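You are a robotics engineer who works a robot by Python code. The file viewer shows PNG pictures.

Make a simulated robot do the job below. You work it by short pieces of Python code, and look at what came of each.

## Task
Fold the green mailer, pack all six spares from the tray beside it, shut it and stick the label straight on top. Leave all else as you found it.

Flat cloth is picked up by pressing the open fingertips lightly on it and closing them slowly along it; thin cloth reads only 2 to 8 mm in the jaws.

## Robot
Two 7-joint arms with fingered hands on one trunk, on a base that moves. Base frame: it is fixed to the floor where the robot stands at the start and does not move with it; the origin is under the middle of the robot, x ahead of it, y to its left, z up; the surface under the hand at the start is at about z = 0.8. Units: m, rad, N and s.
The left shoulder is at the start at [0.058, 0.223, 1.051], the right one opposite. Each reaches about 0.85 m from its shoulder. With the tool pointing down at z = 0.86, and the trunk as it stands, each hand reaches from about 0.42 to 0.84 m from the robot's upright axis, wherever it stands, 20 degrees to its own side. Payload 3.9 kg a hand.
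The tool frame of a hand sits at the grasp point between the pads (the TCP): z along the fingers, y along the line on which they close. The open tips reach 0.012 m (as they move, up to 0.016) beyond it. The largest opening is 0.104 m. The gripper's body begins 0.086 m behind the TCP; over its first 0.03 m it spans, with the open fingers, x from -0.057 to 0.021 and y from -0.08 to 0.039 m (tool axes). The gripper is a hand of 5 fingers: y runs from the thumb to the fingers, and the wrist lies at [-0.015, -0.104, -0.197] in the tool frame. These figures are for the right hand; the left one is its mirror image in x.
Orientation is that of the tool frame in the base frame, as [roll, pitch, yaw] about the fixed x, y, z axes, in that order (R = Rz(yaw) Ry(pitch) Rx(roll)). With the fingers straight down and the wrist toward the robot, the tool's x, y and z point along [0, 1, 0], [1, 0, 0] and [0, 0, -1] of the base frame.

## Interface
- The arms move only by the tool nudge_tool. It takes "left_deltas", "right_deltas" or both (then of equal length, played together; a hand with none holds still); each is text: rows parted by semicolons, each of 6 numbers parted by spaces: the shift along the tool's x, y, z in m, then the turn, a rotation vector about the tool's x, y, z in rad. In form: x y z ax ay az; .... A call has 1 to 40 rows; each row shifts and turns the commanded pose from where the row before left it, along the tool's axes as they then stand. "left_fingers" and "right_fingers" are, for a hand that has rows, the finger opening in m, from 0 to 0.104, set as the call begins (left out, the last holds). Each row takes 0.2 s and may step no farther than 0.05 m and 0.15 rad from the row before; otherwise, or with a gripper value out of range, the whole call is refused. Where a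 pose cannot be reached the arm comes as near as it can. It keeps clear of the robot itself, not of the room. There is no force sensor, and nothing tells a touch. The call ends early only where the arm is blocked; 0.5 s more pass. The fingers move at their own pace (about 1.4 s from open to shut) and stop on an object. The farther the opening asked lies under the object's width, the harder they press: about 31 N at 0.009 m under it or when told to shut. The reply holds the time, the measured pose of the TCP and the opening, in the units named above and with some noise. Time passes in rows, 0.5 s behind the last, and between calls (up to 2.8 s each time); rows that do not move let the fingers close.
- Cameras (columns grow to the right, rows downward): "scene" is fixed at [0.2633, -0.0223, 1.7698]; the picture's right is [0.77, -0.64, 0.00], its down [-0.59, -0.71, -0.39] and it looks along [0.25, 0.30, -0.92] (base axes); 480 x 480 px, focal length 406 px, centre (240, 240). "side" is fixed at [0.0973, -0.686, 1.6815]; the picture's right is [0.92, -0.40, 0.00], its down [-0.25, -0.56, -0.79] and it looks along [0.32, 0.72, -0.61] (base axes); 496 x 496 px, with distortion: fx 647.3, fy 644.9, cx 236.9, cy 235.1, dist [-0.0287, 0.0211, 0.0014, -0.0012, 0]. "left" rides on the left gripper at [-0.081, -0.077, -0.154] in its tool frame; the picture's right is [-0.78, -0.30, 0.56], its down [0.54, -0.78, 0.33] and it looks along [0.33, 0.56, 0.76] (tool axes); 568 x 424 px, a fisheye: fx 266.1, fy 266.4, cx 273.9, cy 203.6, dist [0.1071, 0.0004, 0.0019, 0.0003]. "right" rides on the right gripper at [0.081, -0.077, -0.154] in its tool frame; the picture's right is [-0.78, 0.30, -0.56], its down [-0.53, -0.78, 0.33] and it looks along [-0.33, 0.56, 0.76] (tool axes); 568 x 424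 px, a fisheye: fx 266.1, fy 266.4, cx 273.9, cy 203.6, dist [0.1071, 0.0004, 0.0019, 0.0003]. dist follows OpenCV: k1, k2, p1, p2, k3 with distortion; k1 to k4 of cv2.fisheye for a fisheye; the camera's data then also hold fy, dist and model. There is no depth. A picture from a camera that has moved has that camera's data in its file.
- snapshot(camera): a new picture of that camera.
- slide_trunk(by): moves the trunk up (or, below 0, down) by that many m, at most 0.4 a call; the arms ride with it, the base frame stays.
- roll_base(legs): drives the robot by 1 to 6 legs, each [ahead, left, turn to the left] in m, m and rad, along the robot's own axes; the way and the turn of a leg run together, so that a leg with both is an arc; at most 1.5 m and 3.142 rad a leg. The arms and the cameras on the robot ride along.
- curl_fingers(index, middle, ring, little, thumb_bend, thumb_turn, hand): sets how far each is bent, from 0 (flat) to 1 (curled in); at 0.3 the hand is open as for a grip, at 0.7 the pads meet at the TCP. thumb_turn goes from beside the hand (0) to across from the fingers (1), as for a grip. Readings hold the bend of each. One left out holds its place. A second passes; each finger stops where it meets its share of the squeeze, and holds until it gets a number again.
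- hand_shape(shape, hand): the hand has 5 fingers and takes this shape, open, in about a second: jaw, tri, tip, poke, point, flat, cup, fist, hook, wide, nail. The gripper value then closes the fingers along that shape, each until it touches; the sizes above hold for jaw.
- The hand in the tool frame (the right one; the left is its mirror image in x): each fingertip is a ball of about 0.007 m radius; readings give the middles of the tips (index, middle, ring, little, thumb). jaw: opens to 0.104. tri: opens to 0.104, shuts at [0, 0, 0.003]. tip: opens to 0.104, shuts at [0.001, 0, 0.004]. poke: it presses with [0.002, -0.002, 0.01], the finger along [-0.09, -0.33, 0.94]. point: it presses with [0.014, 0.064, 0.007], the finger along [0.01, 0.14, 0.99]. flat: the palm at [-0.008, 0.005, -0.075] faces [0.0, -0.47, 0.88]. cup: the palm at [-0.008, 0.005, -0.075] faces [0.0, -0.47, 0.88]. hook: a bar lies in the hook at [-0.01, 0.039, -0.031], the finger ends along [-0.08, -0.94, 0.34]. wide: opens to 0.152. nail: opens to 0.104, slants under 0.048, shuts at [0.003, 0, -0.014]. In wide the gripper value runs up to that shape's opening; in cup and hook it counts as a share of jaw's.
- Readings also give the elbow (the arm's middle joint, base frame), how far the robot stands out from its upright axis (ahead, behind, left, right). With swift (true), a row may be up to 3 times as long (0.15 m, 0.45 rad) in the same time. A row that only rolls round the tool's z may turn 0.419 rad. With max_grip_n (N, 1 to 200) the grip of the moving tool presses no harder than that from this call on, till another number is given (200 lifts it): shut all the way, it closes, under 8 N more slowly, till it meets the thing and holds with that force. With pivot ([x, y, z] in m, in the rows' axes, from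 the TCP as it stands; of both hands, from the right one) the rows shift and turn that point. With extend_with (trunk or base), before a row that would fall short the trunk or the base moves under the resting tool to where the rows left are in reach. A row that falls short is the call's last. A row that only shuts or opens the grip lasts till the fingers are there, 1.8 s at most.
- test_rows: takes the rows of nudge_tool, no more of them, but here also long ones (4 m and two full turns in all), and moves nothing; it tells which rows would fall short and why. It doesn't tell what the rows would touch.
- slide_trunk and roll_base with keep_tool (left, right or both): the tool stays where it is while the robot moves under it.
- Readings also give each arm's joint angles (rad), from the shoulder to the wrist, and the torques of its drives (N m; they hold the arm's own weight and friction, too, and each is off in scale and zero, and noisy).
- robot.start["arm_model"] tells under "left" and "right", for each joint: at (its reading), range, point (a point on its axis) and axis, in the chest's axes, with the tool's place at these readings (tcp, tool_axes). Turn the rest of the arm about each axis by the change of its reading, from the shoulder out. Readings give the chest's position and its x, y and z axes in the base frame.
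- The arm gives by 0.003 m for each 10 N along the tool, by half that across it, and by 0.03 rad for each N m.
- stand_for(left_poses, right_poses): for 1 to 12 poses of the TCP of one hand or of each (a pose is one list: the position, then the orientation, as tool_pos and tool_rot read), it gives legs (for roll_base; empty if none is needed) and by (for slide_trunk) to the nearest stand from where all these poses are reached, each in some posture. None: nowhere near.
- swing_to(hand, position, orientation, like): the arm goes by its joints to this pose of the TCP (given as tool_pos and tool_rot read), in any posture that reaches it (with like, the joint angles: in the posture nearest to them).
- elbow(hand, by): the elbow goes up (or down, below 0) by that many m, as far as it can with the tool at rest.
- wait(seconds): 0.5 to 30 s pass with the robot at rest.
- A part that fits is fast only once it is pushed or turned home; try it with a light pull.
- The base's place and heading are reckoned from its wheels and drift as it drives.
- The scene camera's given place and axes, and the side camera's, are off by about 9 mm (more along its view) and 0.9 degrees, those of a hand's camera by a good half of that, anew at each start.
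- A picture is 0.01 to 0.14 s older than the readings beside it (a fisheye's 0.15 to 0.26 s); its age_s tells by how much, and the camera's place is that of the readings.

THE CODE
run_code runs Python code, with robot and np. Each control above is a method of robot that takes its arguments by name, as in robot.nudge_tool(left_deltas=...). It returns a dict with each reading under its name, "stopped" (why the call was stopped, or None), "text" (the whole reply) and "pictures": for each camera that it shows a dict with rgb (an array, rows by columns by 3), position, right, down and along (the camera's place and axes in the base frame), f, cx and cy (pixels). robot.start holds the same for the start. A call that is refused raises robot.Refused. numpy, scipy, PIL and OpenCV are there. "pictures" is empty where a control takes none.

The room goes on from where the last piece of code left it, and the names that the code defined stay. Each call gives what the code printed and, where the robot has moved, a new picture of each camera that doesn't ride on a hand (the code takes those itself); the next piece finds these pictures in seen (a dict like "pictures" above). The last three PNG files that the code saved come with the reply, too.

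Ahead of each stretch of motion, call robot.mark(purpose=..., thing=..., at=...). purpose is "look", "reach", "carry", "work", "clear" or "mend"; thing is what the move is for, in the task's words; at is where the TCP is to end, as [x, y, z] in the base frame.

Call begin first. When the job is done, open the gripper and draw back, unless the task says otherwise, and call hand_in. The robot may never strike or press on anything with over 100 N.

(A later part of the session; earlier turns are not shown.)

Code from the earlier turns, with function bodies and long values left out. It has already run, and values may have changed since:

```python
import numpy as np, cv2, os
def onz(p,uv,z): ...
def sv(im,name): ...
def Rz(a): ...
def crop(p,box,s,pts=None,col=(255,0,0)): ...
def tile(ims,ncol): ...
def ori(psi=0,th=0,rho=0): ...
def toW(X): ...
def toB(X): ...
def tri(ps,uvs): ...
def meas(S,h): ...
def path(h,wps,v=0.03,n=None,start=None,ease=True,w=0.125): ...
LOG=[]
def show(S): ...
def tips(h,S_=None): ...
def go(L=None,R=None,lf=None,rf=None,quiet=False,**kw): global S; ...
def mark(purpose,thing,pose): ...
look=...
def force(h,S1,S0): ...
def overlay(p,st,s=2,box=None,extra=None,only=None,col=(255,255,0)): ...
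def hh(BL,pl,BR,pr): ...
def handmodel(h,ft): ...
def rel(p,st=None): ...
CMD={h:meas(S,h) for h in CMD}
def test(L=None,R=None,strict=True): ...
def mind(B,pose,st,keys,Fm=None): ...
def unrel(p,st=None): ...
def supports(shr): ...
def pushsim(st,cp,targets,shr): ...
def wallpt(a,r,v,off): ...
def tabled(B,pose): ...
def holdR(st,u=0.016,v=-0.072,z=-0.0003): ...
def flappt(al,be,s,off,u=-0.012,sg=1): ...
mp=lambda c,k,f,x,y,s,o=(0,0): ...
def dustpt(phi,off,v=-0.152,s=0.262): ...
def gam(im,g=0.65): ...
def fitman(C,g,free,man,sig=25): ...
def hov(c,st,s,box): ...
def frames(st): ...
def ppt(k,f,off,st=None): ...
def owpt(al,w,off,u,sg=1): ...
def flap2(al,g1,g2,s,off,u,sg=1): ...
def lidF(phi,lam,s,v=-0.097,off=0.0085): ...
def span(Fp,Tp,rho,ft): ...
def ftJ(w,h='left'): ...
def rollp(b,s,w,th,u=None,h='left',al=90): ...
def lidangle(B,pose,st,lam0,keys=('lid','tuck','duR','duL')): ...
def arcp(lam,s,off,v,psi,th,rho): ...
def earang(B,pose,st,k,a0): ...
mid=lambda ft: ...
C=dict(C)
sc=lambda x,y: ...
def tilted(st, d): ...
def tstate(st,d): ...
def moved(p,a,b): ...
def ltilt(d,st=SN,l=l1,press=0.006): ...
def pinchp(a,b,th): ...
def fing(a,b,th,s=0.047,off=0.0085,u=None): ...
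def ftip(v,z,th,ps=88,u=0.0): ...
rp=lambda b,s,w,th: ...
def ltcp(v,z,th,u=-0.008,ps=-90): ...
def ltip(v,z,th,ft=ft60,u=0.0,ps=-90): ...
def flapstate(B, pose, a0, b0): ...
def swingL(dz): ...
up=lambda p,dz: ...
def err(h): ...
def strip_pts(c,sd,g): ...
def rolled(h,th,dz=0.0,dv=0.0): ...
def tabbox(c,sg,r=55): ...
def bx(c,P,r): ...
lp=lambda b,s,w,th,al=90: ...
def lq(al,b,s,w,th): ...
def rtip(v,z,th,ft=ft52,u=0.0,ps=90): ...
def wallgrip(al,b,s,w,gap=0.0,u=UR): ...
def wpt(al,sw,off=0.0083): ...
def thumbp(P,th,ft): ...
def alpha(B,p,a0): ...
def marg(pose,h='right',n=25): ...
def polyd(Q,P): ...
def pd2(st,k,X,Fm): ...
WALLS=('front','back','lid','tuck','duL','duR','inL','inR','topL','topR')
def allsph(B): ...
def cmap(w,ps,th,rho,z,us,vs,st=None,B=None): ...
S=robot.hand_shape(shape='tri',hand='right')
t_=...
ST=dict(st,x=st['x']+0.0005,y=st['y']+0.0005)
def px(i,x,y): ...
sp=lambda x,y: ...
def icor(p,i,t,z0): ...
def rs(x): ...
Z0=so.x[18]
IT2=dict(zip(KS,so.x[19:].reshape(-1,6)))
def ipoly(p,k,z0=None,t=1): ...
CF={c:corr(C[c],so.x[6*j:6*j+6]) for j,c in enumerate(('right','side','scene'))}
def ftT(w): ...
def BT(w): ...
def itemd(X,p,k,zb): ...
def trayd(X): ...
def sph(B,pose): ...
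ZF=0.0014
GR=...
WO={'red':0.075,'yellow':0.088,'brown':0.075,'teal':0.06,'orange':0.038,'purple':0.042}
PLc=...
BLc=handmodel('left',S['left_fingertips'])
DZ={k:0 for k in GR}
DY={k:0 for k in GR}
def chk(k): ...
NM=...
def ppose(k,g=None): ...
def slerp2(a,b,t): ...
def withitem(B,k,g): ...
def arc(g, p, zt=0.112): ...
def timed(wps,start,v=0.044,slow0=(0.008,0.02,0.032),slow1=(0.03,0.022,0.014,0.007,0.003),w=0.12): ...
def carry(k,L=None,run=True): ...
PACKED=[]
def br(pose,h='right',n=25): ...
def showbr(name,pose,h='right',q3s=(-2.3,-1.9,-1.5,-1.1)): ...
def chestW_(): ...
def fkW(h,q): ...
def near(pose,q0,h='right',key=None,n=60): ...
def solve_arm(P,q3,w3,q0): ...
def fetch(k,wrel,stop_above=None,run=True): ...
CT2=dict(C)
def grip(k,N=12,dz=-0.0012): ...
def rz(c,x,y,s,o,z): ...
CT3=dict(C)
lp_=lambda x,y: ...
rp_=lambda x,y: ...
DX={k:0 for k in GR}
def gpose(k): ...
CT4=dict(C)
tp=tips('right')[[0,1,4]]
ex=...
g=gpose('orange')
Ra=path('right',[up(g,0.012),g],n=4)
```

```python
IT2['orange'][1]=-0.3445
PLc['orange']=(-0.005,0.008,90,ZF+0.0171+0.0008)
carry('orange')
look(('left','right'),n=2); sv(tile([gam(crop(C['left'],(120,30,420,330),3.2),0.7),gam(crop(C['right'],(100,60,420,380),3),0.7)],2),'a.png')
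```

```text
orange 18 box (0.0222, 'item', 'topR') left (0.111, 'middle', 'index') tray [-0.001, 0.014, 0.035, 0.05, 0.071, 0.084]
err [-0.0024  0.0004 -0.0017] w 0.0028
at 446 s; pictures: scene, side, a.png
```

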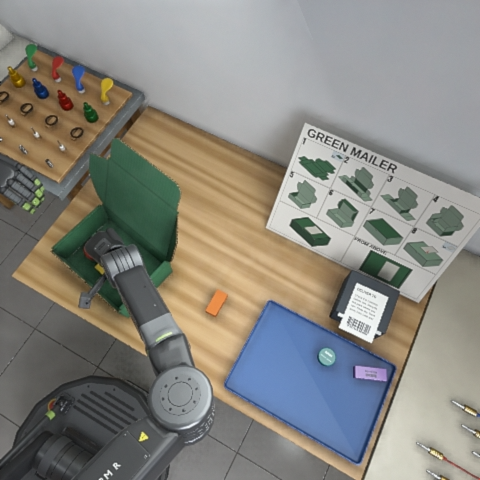

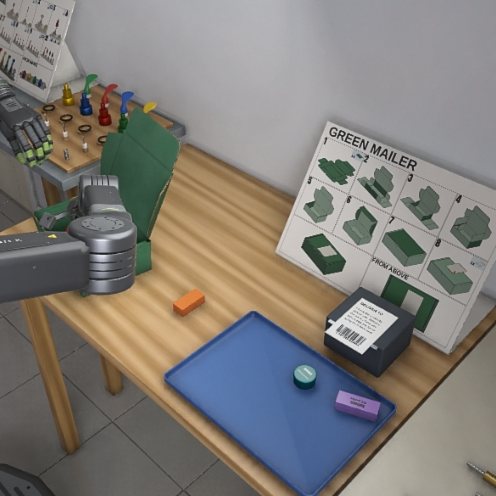

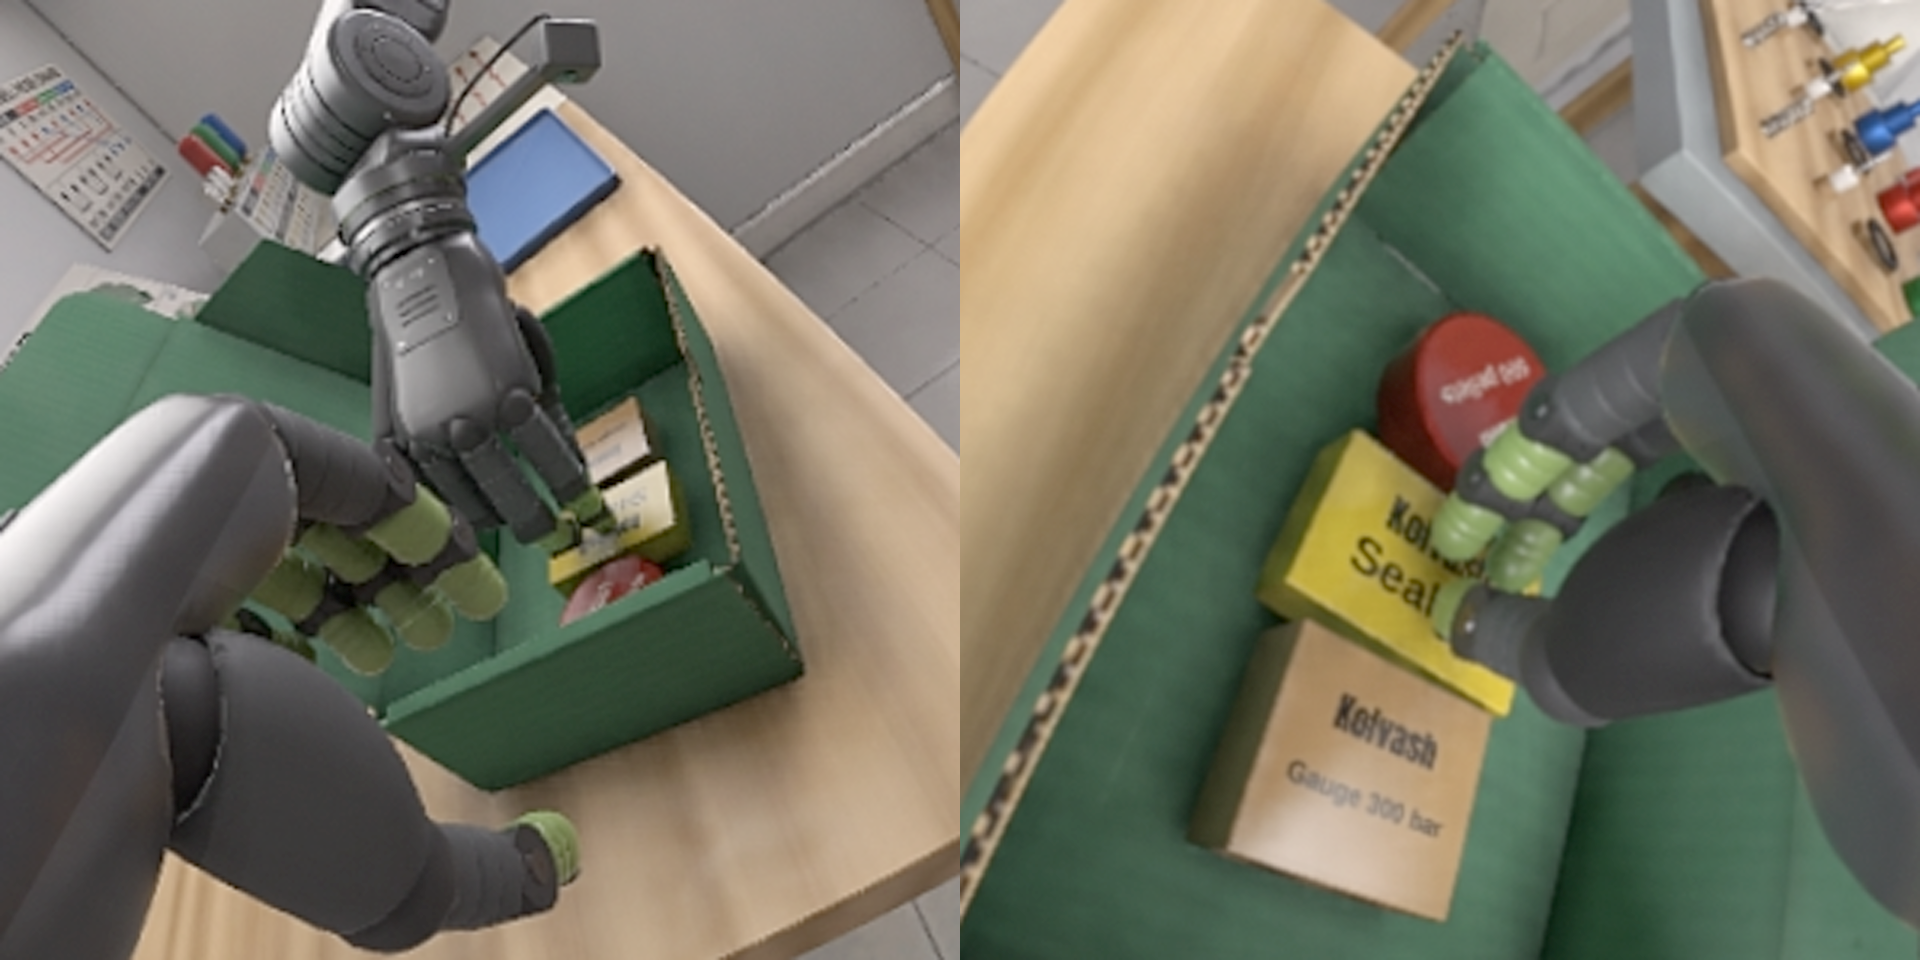

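```python
PACKED.remove('orange')
look(('scene','side'),n=4)
def cf(c): q=dict(CF[c]); q['rgb']=C[c]['rgb']; return q
sv(tile([crop(C['scene'],(196,280,240,324),20),crop(C['side'],(166,280,210,324),20)],2),'a.png')
```

```text
at 446 s; pictures: a.png
```

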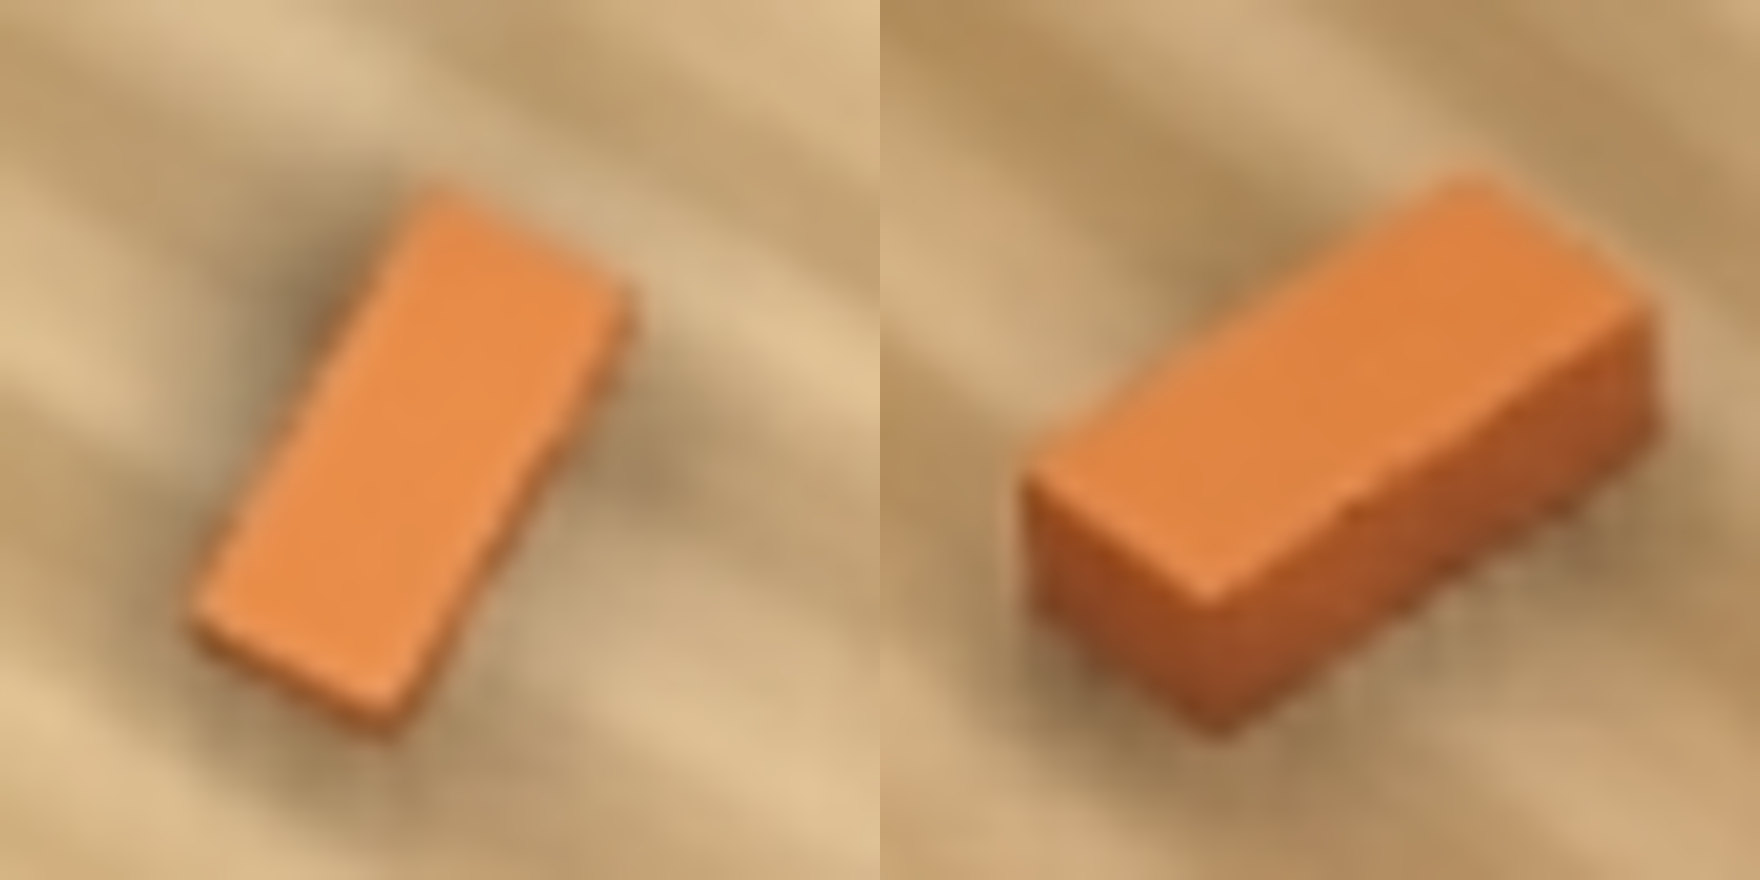

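```python
sc=lambda x,y:np.array([[x/20-.5+196,y/20-.5+280]]); sd=lambda x,y:np.array([[(x-880)/20-.5+166,y/20-.5+280]])
Q=np.array([toW(tri([cf('scene'),cf('side')],[sc(*a),sd(*b)])[0])[0] for a,b in[((432,178),(1472,160)),((632,282),(1658,295)),((388,722),(1208,608)),((186,612),(1018,465))]]); print(Q.round(4))
d=(Q[0]+Q[1]-Q[2]-Q[3])/2; a_=np.degrees(np.arctan2(d[1],d[0])); print(Q.mean(0),a_,np.linalg.norm(d))
ZB={k:Z0 for k in GR}; ZB['orange']=-0.001; IT2['orange'][:3]=[*Q.mean(0)[:2],a_]
GR['orange']=(a_,0,0,0.060); WO['orange']=0.08; DX['orange']=DY['orange']=0; DZ['orange']=-0.002
def gpose(k):
    ps,th,rho,w=GR[k]; Rm=ori(ps,th,rho); low=(ftT(w)[[0,1,4]]@Rm.T)[:,2].min()
    return (np.r_[IT2[k][:2]-(Rm@[0,0,0.003])[:2],ZB[k]+0.0095-low+DZ[k]]+Rz(np.radians(ps))@[DY[k],DX[k],0],Rm)
def ppose(k,g=None):
    u,v,ps,zb=PLc[k]; g=g or gpose(k); Rd=Rz(np.radians(ps+ST['yaw']-GR[k][0])); return (rel((u,v,zb))+Rd@(g[0]-np.r_[IT2[k][:2],ZB[k]]),Rd@g[1])
def withitem(B,k,g):
    p=IT2[k]; P=ipoly(p,k,z0=ZB[k],t=0)[:(15 if k in('red','teal') else 4)]; P=np.vstack([P,P+[0,0,p[5]]]); return dict(B,item=np.c_[(P-g[0])@g[1],np.full(len(P),0.0005)])
g=gpose('orange'); c0=CMD['right']
W_=[(c0[0]+[0,0,0.035],slerp2(c0[1],g[1],0.03)),(rel((-0.01,-0.03,0.108)),slerp2(c0[1],g[1],0.3)),(rel((-0.02,-0.14,0.115)),slerp2(c0[1],g[1],0.7)),(g[0]+[0,0.008,0.075],slerp2(c0[1],g[1],0.97)),up(g,0.04)]
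Ra=timed(W_,c0,slow0=(0.012,0.028),slow1=(0.025,0.012,0.005),w=0.135)
print(len(Ra),[mind(BT(0.08),q,ST,WALLS+('outR',))[0] for q in Ra])
test(R=Ra); mark('mend',NM['orange'],Ra[-1]); go(R=Ra,rf=0.08)
look(('right',),n=3)
sv(overlay(C['right'],None,5.2,(170,130,380,330),extra=[ipoly(IT2['orange'],'orange',z0=-0.001,t=t) for t in(0,1)]),'a.png')
```

```text
[[ 0.0333 -0.1853  0.0179]
 [ 0.0335 -0.2128  0.0174]
 [-0.027  -0.2141  0.0176]
 [-0.0273 -0.1865  0.0182]]
[ 0.00311422 -0.19965048  0.01775619] 1.1482519052747753 0.06054243038208914
16 [0.0377, 0.0415, 0.0566, 0.0473, 0.038, 0.0288, 0.0267, 0.0345, 0.0329, 0.0117, 0.0082, 0.0417, 0.0731, 0.0839, 0.0866, 0.0877]
t 450.1 stopped None chest [-0.571  0.016  0.391] [-0.305, 0.086]
left [-0.037   0.2789  0.1494] [-91.3  18.1  -0.2] err mm [ 0.1  1.7 -0.6] mrad [-1.  3. -1.] w 0.049 jaw [0.51, 0.51, 0.5, 0.51, 0.51, 1.0] 
   q [1.129, 0.824, -0.974, 1.108, 2.135, -1.491, -1.433] tau [14.97, 4.21, 6.5, 2.16, 1.0, 0.1, 0.01] elb [-0.32  0.47  0.3 ]
right [ 0.0028 -0.2013  0.0505] [ 1.4 -0.4 -0.1] err mm [-0.3 -1.7 -0. ] mrad [-1.  7.  4.] w 0.0822 tri [0.39, 0.39, 0.95, 0.96, 0.38, 0.99] 
   q [1.412, 0.822, -1.754, 1.679, 0.787, -0.925, 1.171] tau [17.35, 0.54, 6.02, 0.63, -0.61, 0.36, 0.02] elb [-0.29 -0.43  0.34]
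at 450 s; pictures: scene, side, a.png
```

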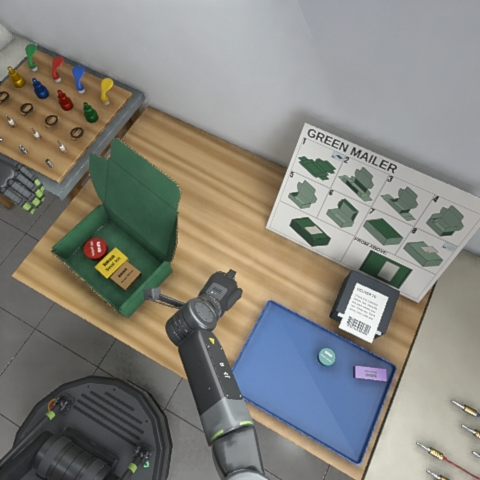

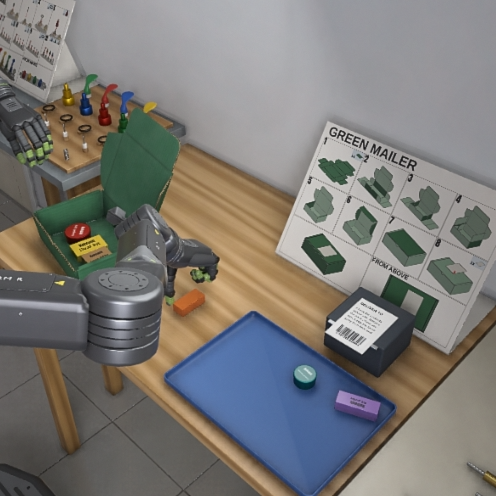

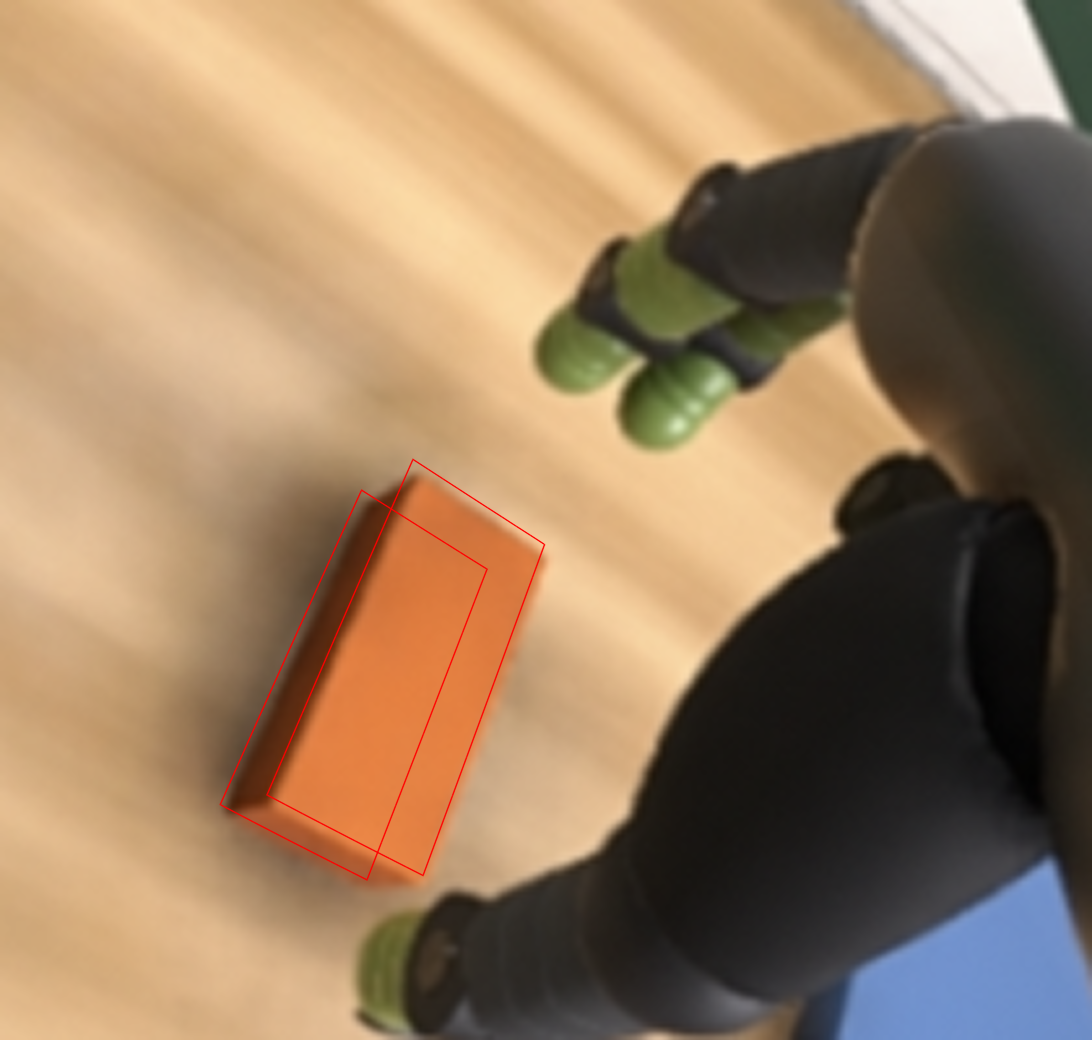

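```python
IT2['orange'][:2]+=[-0.0015,-0.0008]; g=gpose('orange'); g=(g[0]+[0.001,0.0005,-0.0005],g[1])
Ra=path('right',[g],n=5); test(R=Ra); mark('mend',NM['orange'],g); go(R=Ra,quiet=True); print(err('right').round(4),tips('right')[[0,1,4]].round(4))
grip('orange',N=12,dz=0); print(tips('right')[[0,1,4]].round(4))
look(('right',),n=2); sv(gam(crop(C['right'],(190,130,380,320),5.2),0.8),'a.png')
```

```text
[-0.0003 -0.0007  0.0019] [[ 0.0493 -0.1906  0.0084]
 [ 0.0497 -0.2084  0.0079]
 [-0.0465 -0.2022  0.0091]]
orange w 0.0536 [[0.0076, 0.0343, 0.0045], [-0.008, 0.0336, 0.0048], [-0.0004, -0.0344, 0.0026]] err [-0.0005 -0.0011  0.0007] [1.326, 0.794, -1.756, 1.62, 0.705, -0.869, 1.208]
[[ 0.0361 -0.1926  0.006 ]
 [ 0.0358 -0.2082  0.0058]
 [-0.0323 -0.2023  0.0083]]
at 454 s; pictures: scene, side, a.png
```

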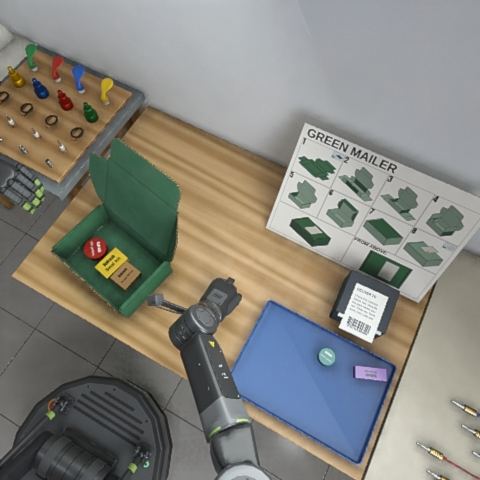

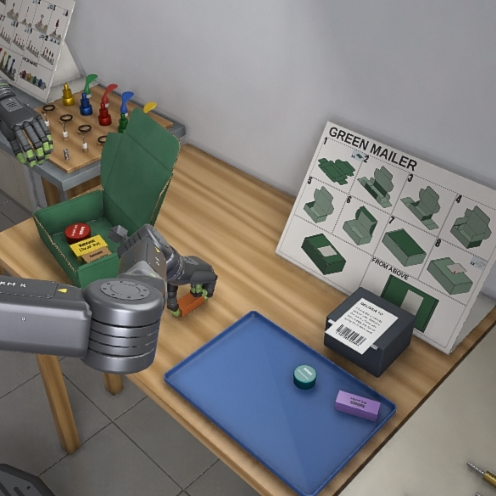

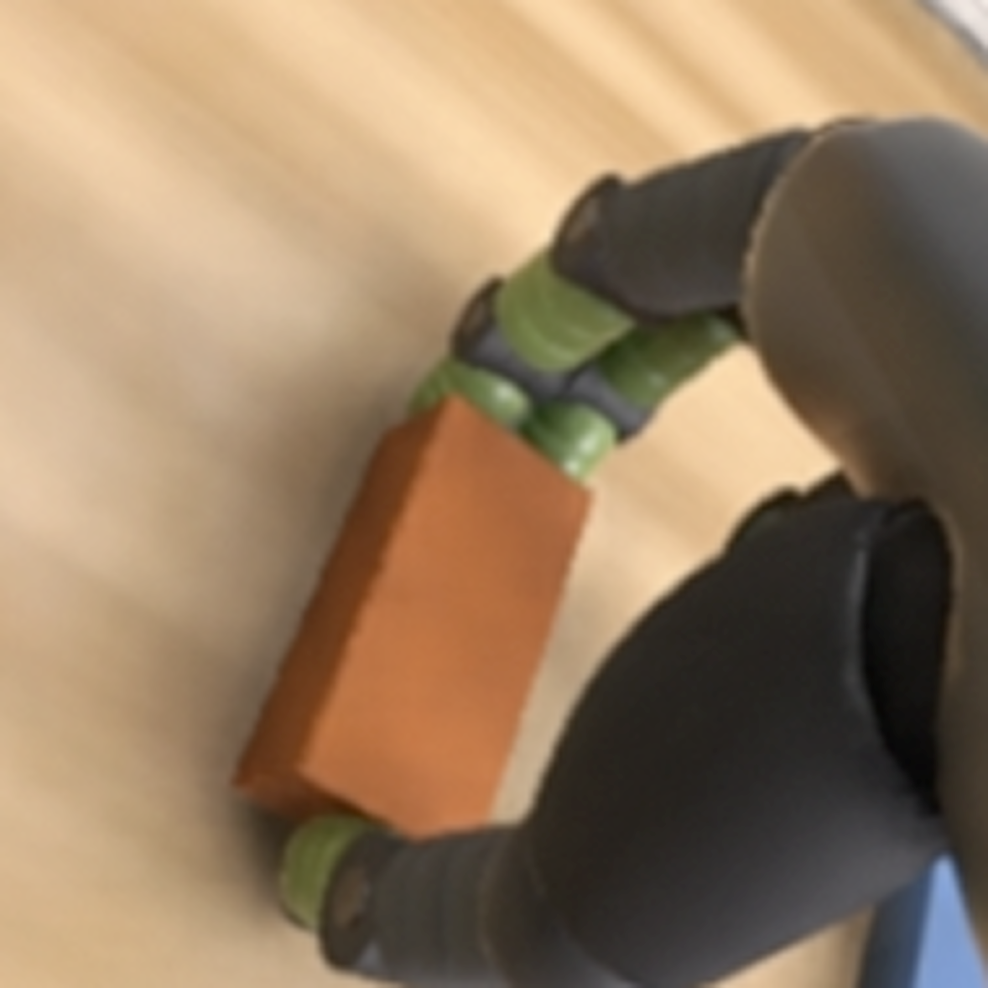

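```python
PLc['orange']=(-0.005,0.007,0,ZF+0.0171+0.0008)
def carry(k,L=None,run=True,v=0.044):
    gm=(meas(S,'right')[0],CMD['right'][1]); p=ppose(k,gm); p=up(p,-0.0008)
    Ra=timed(arc(CMD['right'],p),CMD['right'],v=v); B=withitem(handmodel('right',S['right_fingertips']),k,gm)
    d=[mind(B,q,ST,WALLS+('outR',)) for q in Ra]; lp=(L or [CMD['left']])[-1]
    print(k,len(Ra),'box',min(d),'left',min(hh(BLc,lp,B,q) for q in Ra[-10:]),'tray',[round(float(min([trayd(sph(B,q)).min()]+[itemd(sph(B,q),IT2[j],j,Z0).min() for j in GR if j!=k and j not in PACKED])),3) for q in Ra[:6]])
    assert min(d)[0]>0.008
    test(L=L,R=Ra)
    if run: mark('carry',NM[k],p); go(L=L,R=Ra,quiet=True); print('err',err('right').round(4),'w',S['right_gripper_width'],np.array(S['right_fingertips'])[[0,1,4]].tolist()); PACKED.append(k)
carry('orange',v=0.038)
look(('left','right'),n=2); sv(tile([gam(crop(C['left'],(120,30,420,330),3.2),0.7),gam(crop(C['right'],(100,60,420,380),3),0.7)],2),'a.png')
```

```text
orange 16 box (0.0105, 'index', 'duR') left (0.048, 'index', 'cam') tray [0.01, 0.023, 0.05, 0.075, 0.095, 0.102]
err [-0.0008 -0.0007  0.0002] w 0.0531 [[0.0076, 0.0343, 0.0045], [-0.0075, 0.0331, 0.0027], [0.0003, -0.0359, 0.0028]]
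at 457 s; pictures: scene, side, a.png
```

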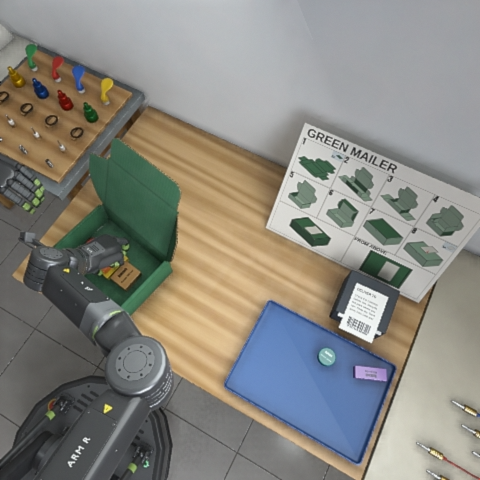

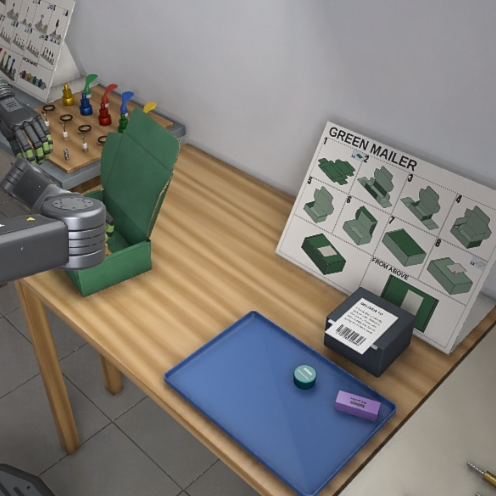

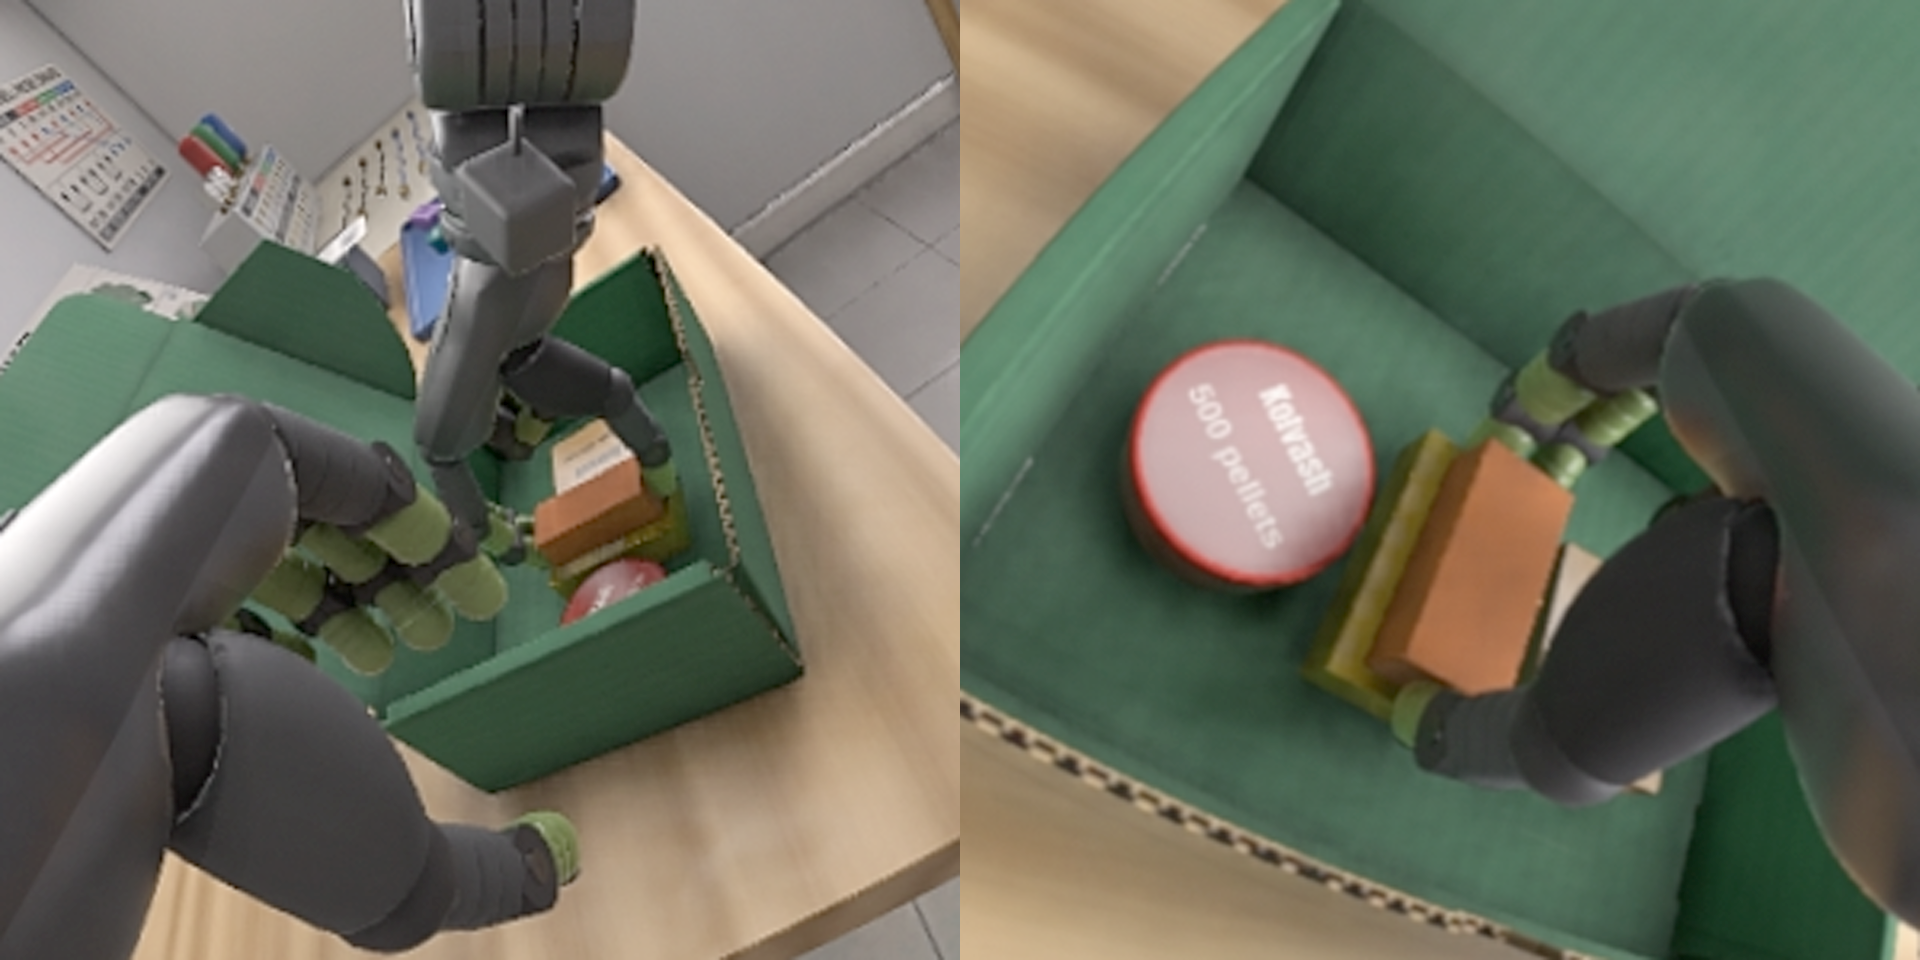

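```python
GR['teal']=(-38,1,0,0.041); WO['teal']=0.06; DZ['teal']=-0.002; IT2['teal'][:2]+=[-0.001,0]
print(chk('teal'), itemd(sph(BT(0.06),gpose('teal')),IT2['purple'],'purple',Z0).min())
fetch('teal',0.072)
print(tips('right')[[0,1,4]].round(4))
look(('right',),n=2); CT5=dict(C)
sv(overlay(C['right'],None,4,(130,100,430,380),extra=[ipoly(IT2[k],k) for k in GR if k not in PACKED]),'a.png')
```

```text
('rim 0.0033', 'self 0.0085', 'm 1.08', array([0.008 , 0.0075, 0.008 ])) 0.025882628823909612
teal 20 box (0.0174, 'thumb', 'front') tray [0.07, 0.049, 0.03, 0.017, 0.008, 0.006, 0.003]
err [0.0009 0.0004 0.002 ]
[[ 0.0502 -0.4989  0.0127]
 [ 0.039  -0.5144  0.0126]
 [-0.0151 -0.4603  0.0124]]
at 464 s; pictures: scene, side, a.png
```

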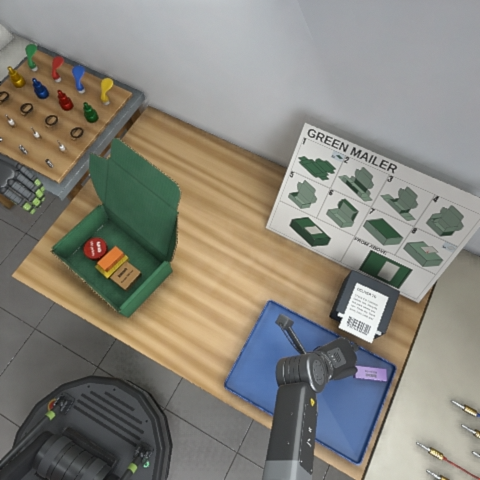

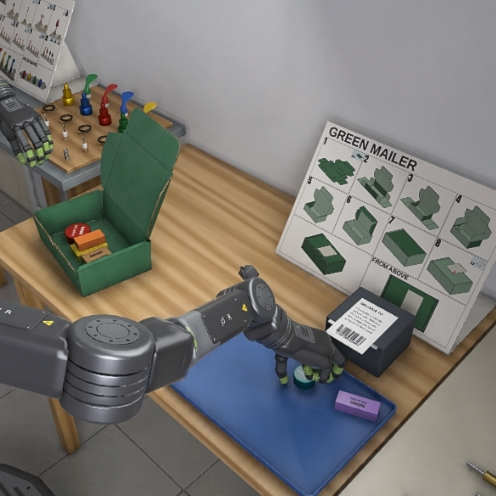

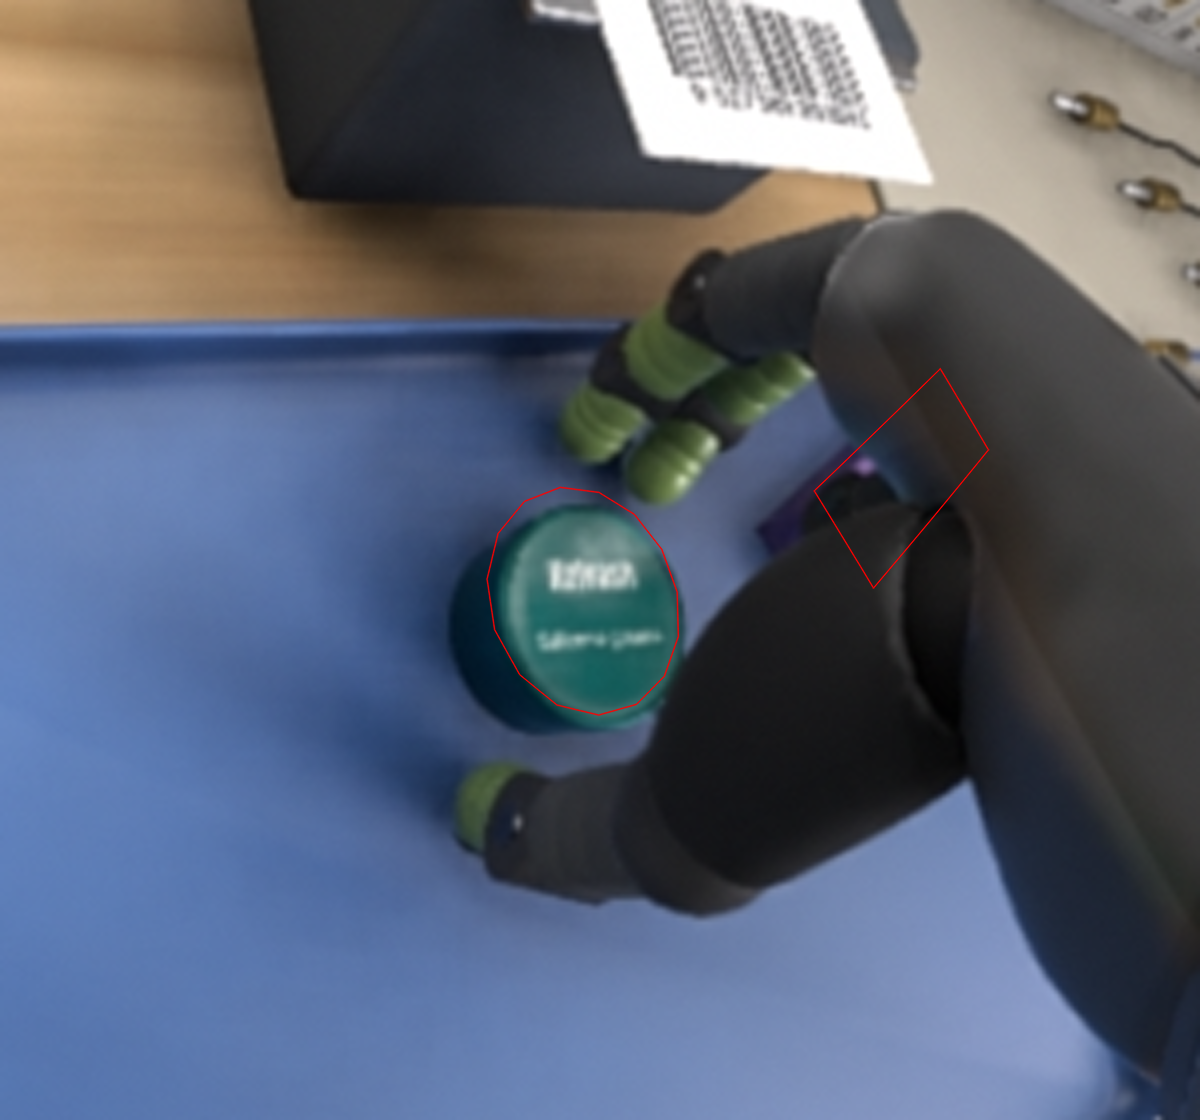

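```python
c=toW(onz(C['right'],np.array([[590/4-.5+130,616/4-.5+100]]),toB([0,0,Z0+0.0177])[0][2]))[0]; print(c.round(4),IT2['teal'][:2])
IT2['teal'][:2]=c[:2]; g=gpose('teal'); g=(g[0]+[-0.0005,-0.0005,-0.0015],g[1])
mark('reach',NM['teal'],g); go(R=[g],rf=0.015,max_grip_n=9,quiet=True); print(S['right_gripper_width'],err('right').round(4),tips('right')[[0,1,4]].round(4))
sv(tile([crop(CT5['right'],(180,20,400,170),4.5),crop(CT2['right'],(280,30,430,180),4.5),crop(CT4['side'],(315,280,425,385),7),crop(CT3['scene'] if 'scene' in CT3 else C['scene'],(320,260,410,350),8)],2),'a.png')
```

```text
[ 0.0112 -0.4834  0.021 ] [ 0.01438773 -0.48409301]
0.0316 [0.0004 0.0017 0.0043] [[ 0.0341 -0.4887  0.0146]
 [ 0.0233 -0.5021  0.0129]
 [-0.0095 -0.4661  0.0127]]
Traceback (most recent call last):
  File "code239", line 4, in <module>
    sv(tile([crop(CT5['right'],(180,20,400,170),4.5),crop(CT2['right'],(280,30,430,180),4.5),crop(CT4['side'],(315,280,425,385),7),crop(CT3['scene'] if 'scene' in CT3 else C['scene'],(320,260,410,350),8)],2),'a.png')
                                                                                                                                                                            ~^^^^^^^^^
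KeyError: 'scene'
at 465 s; pictures: scene, side
```

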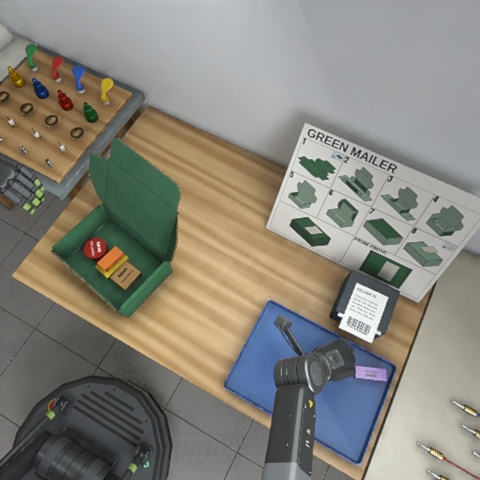

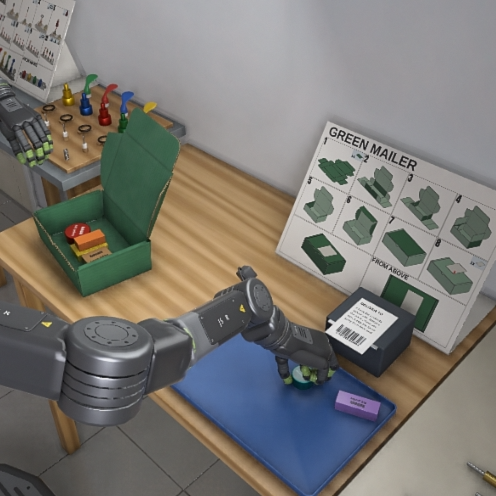

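```python
look(('right','scene','side'),n=4); CT6=dict(C)
sv(tile([crop(CT6['right'],(180,20,400,170),4.5),crop(CT2['right'],(280,30,430,180),4.5),crop(CT4['side'],(315,280,425,385),8),crop(CT6['scene'],(320,260,410,350),9.5)],2),'a.png')
sv(gam(crop(CT6['right'],(130,0,450,380),3.5),0.8),'b.png')
```

```text
at 465 s; pictures: a.png, b.png
```

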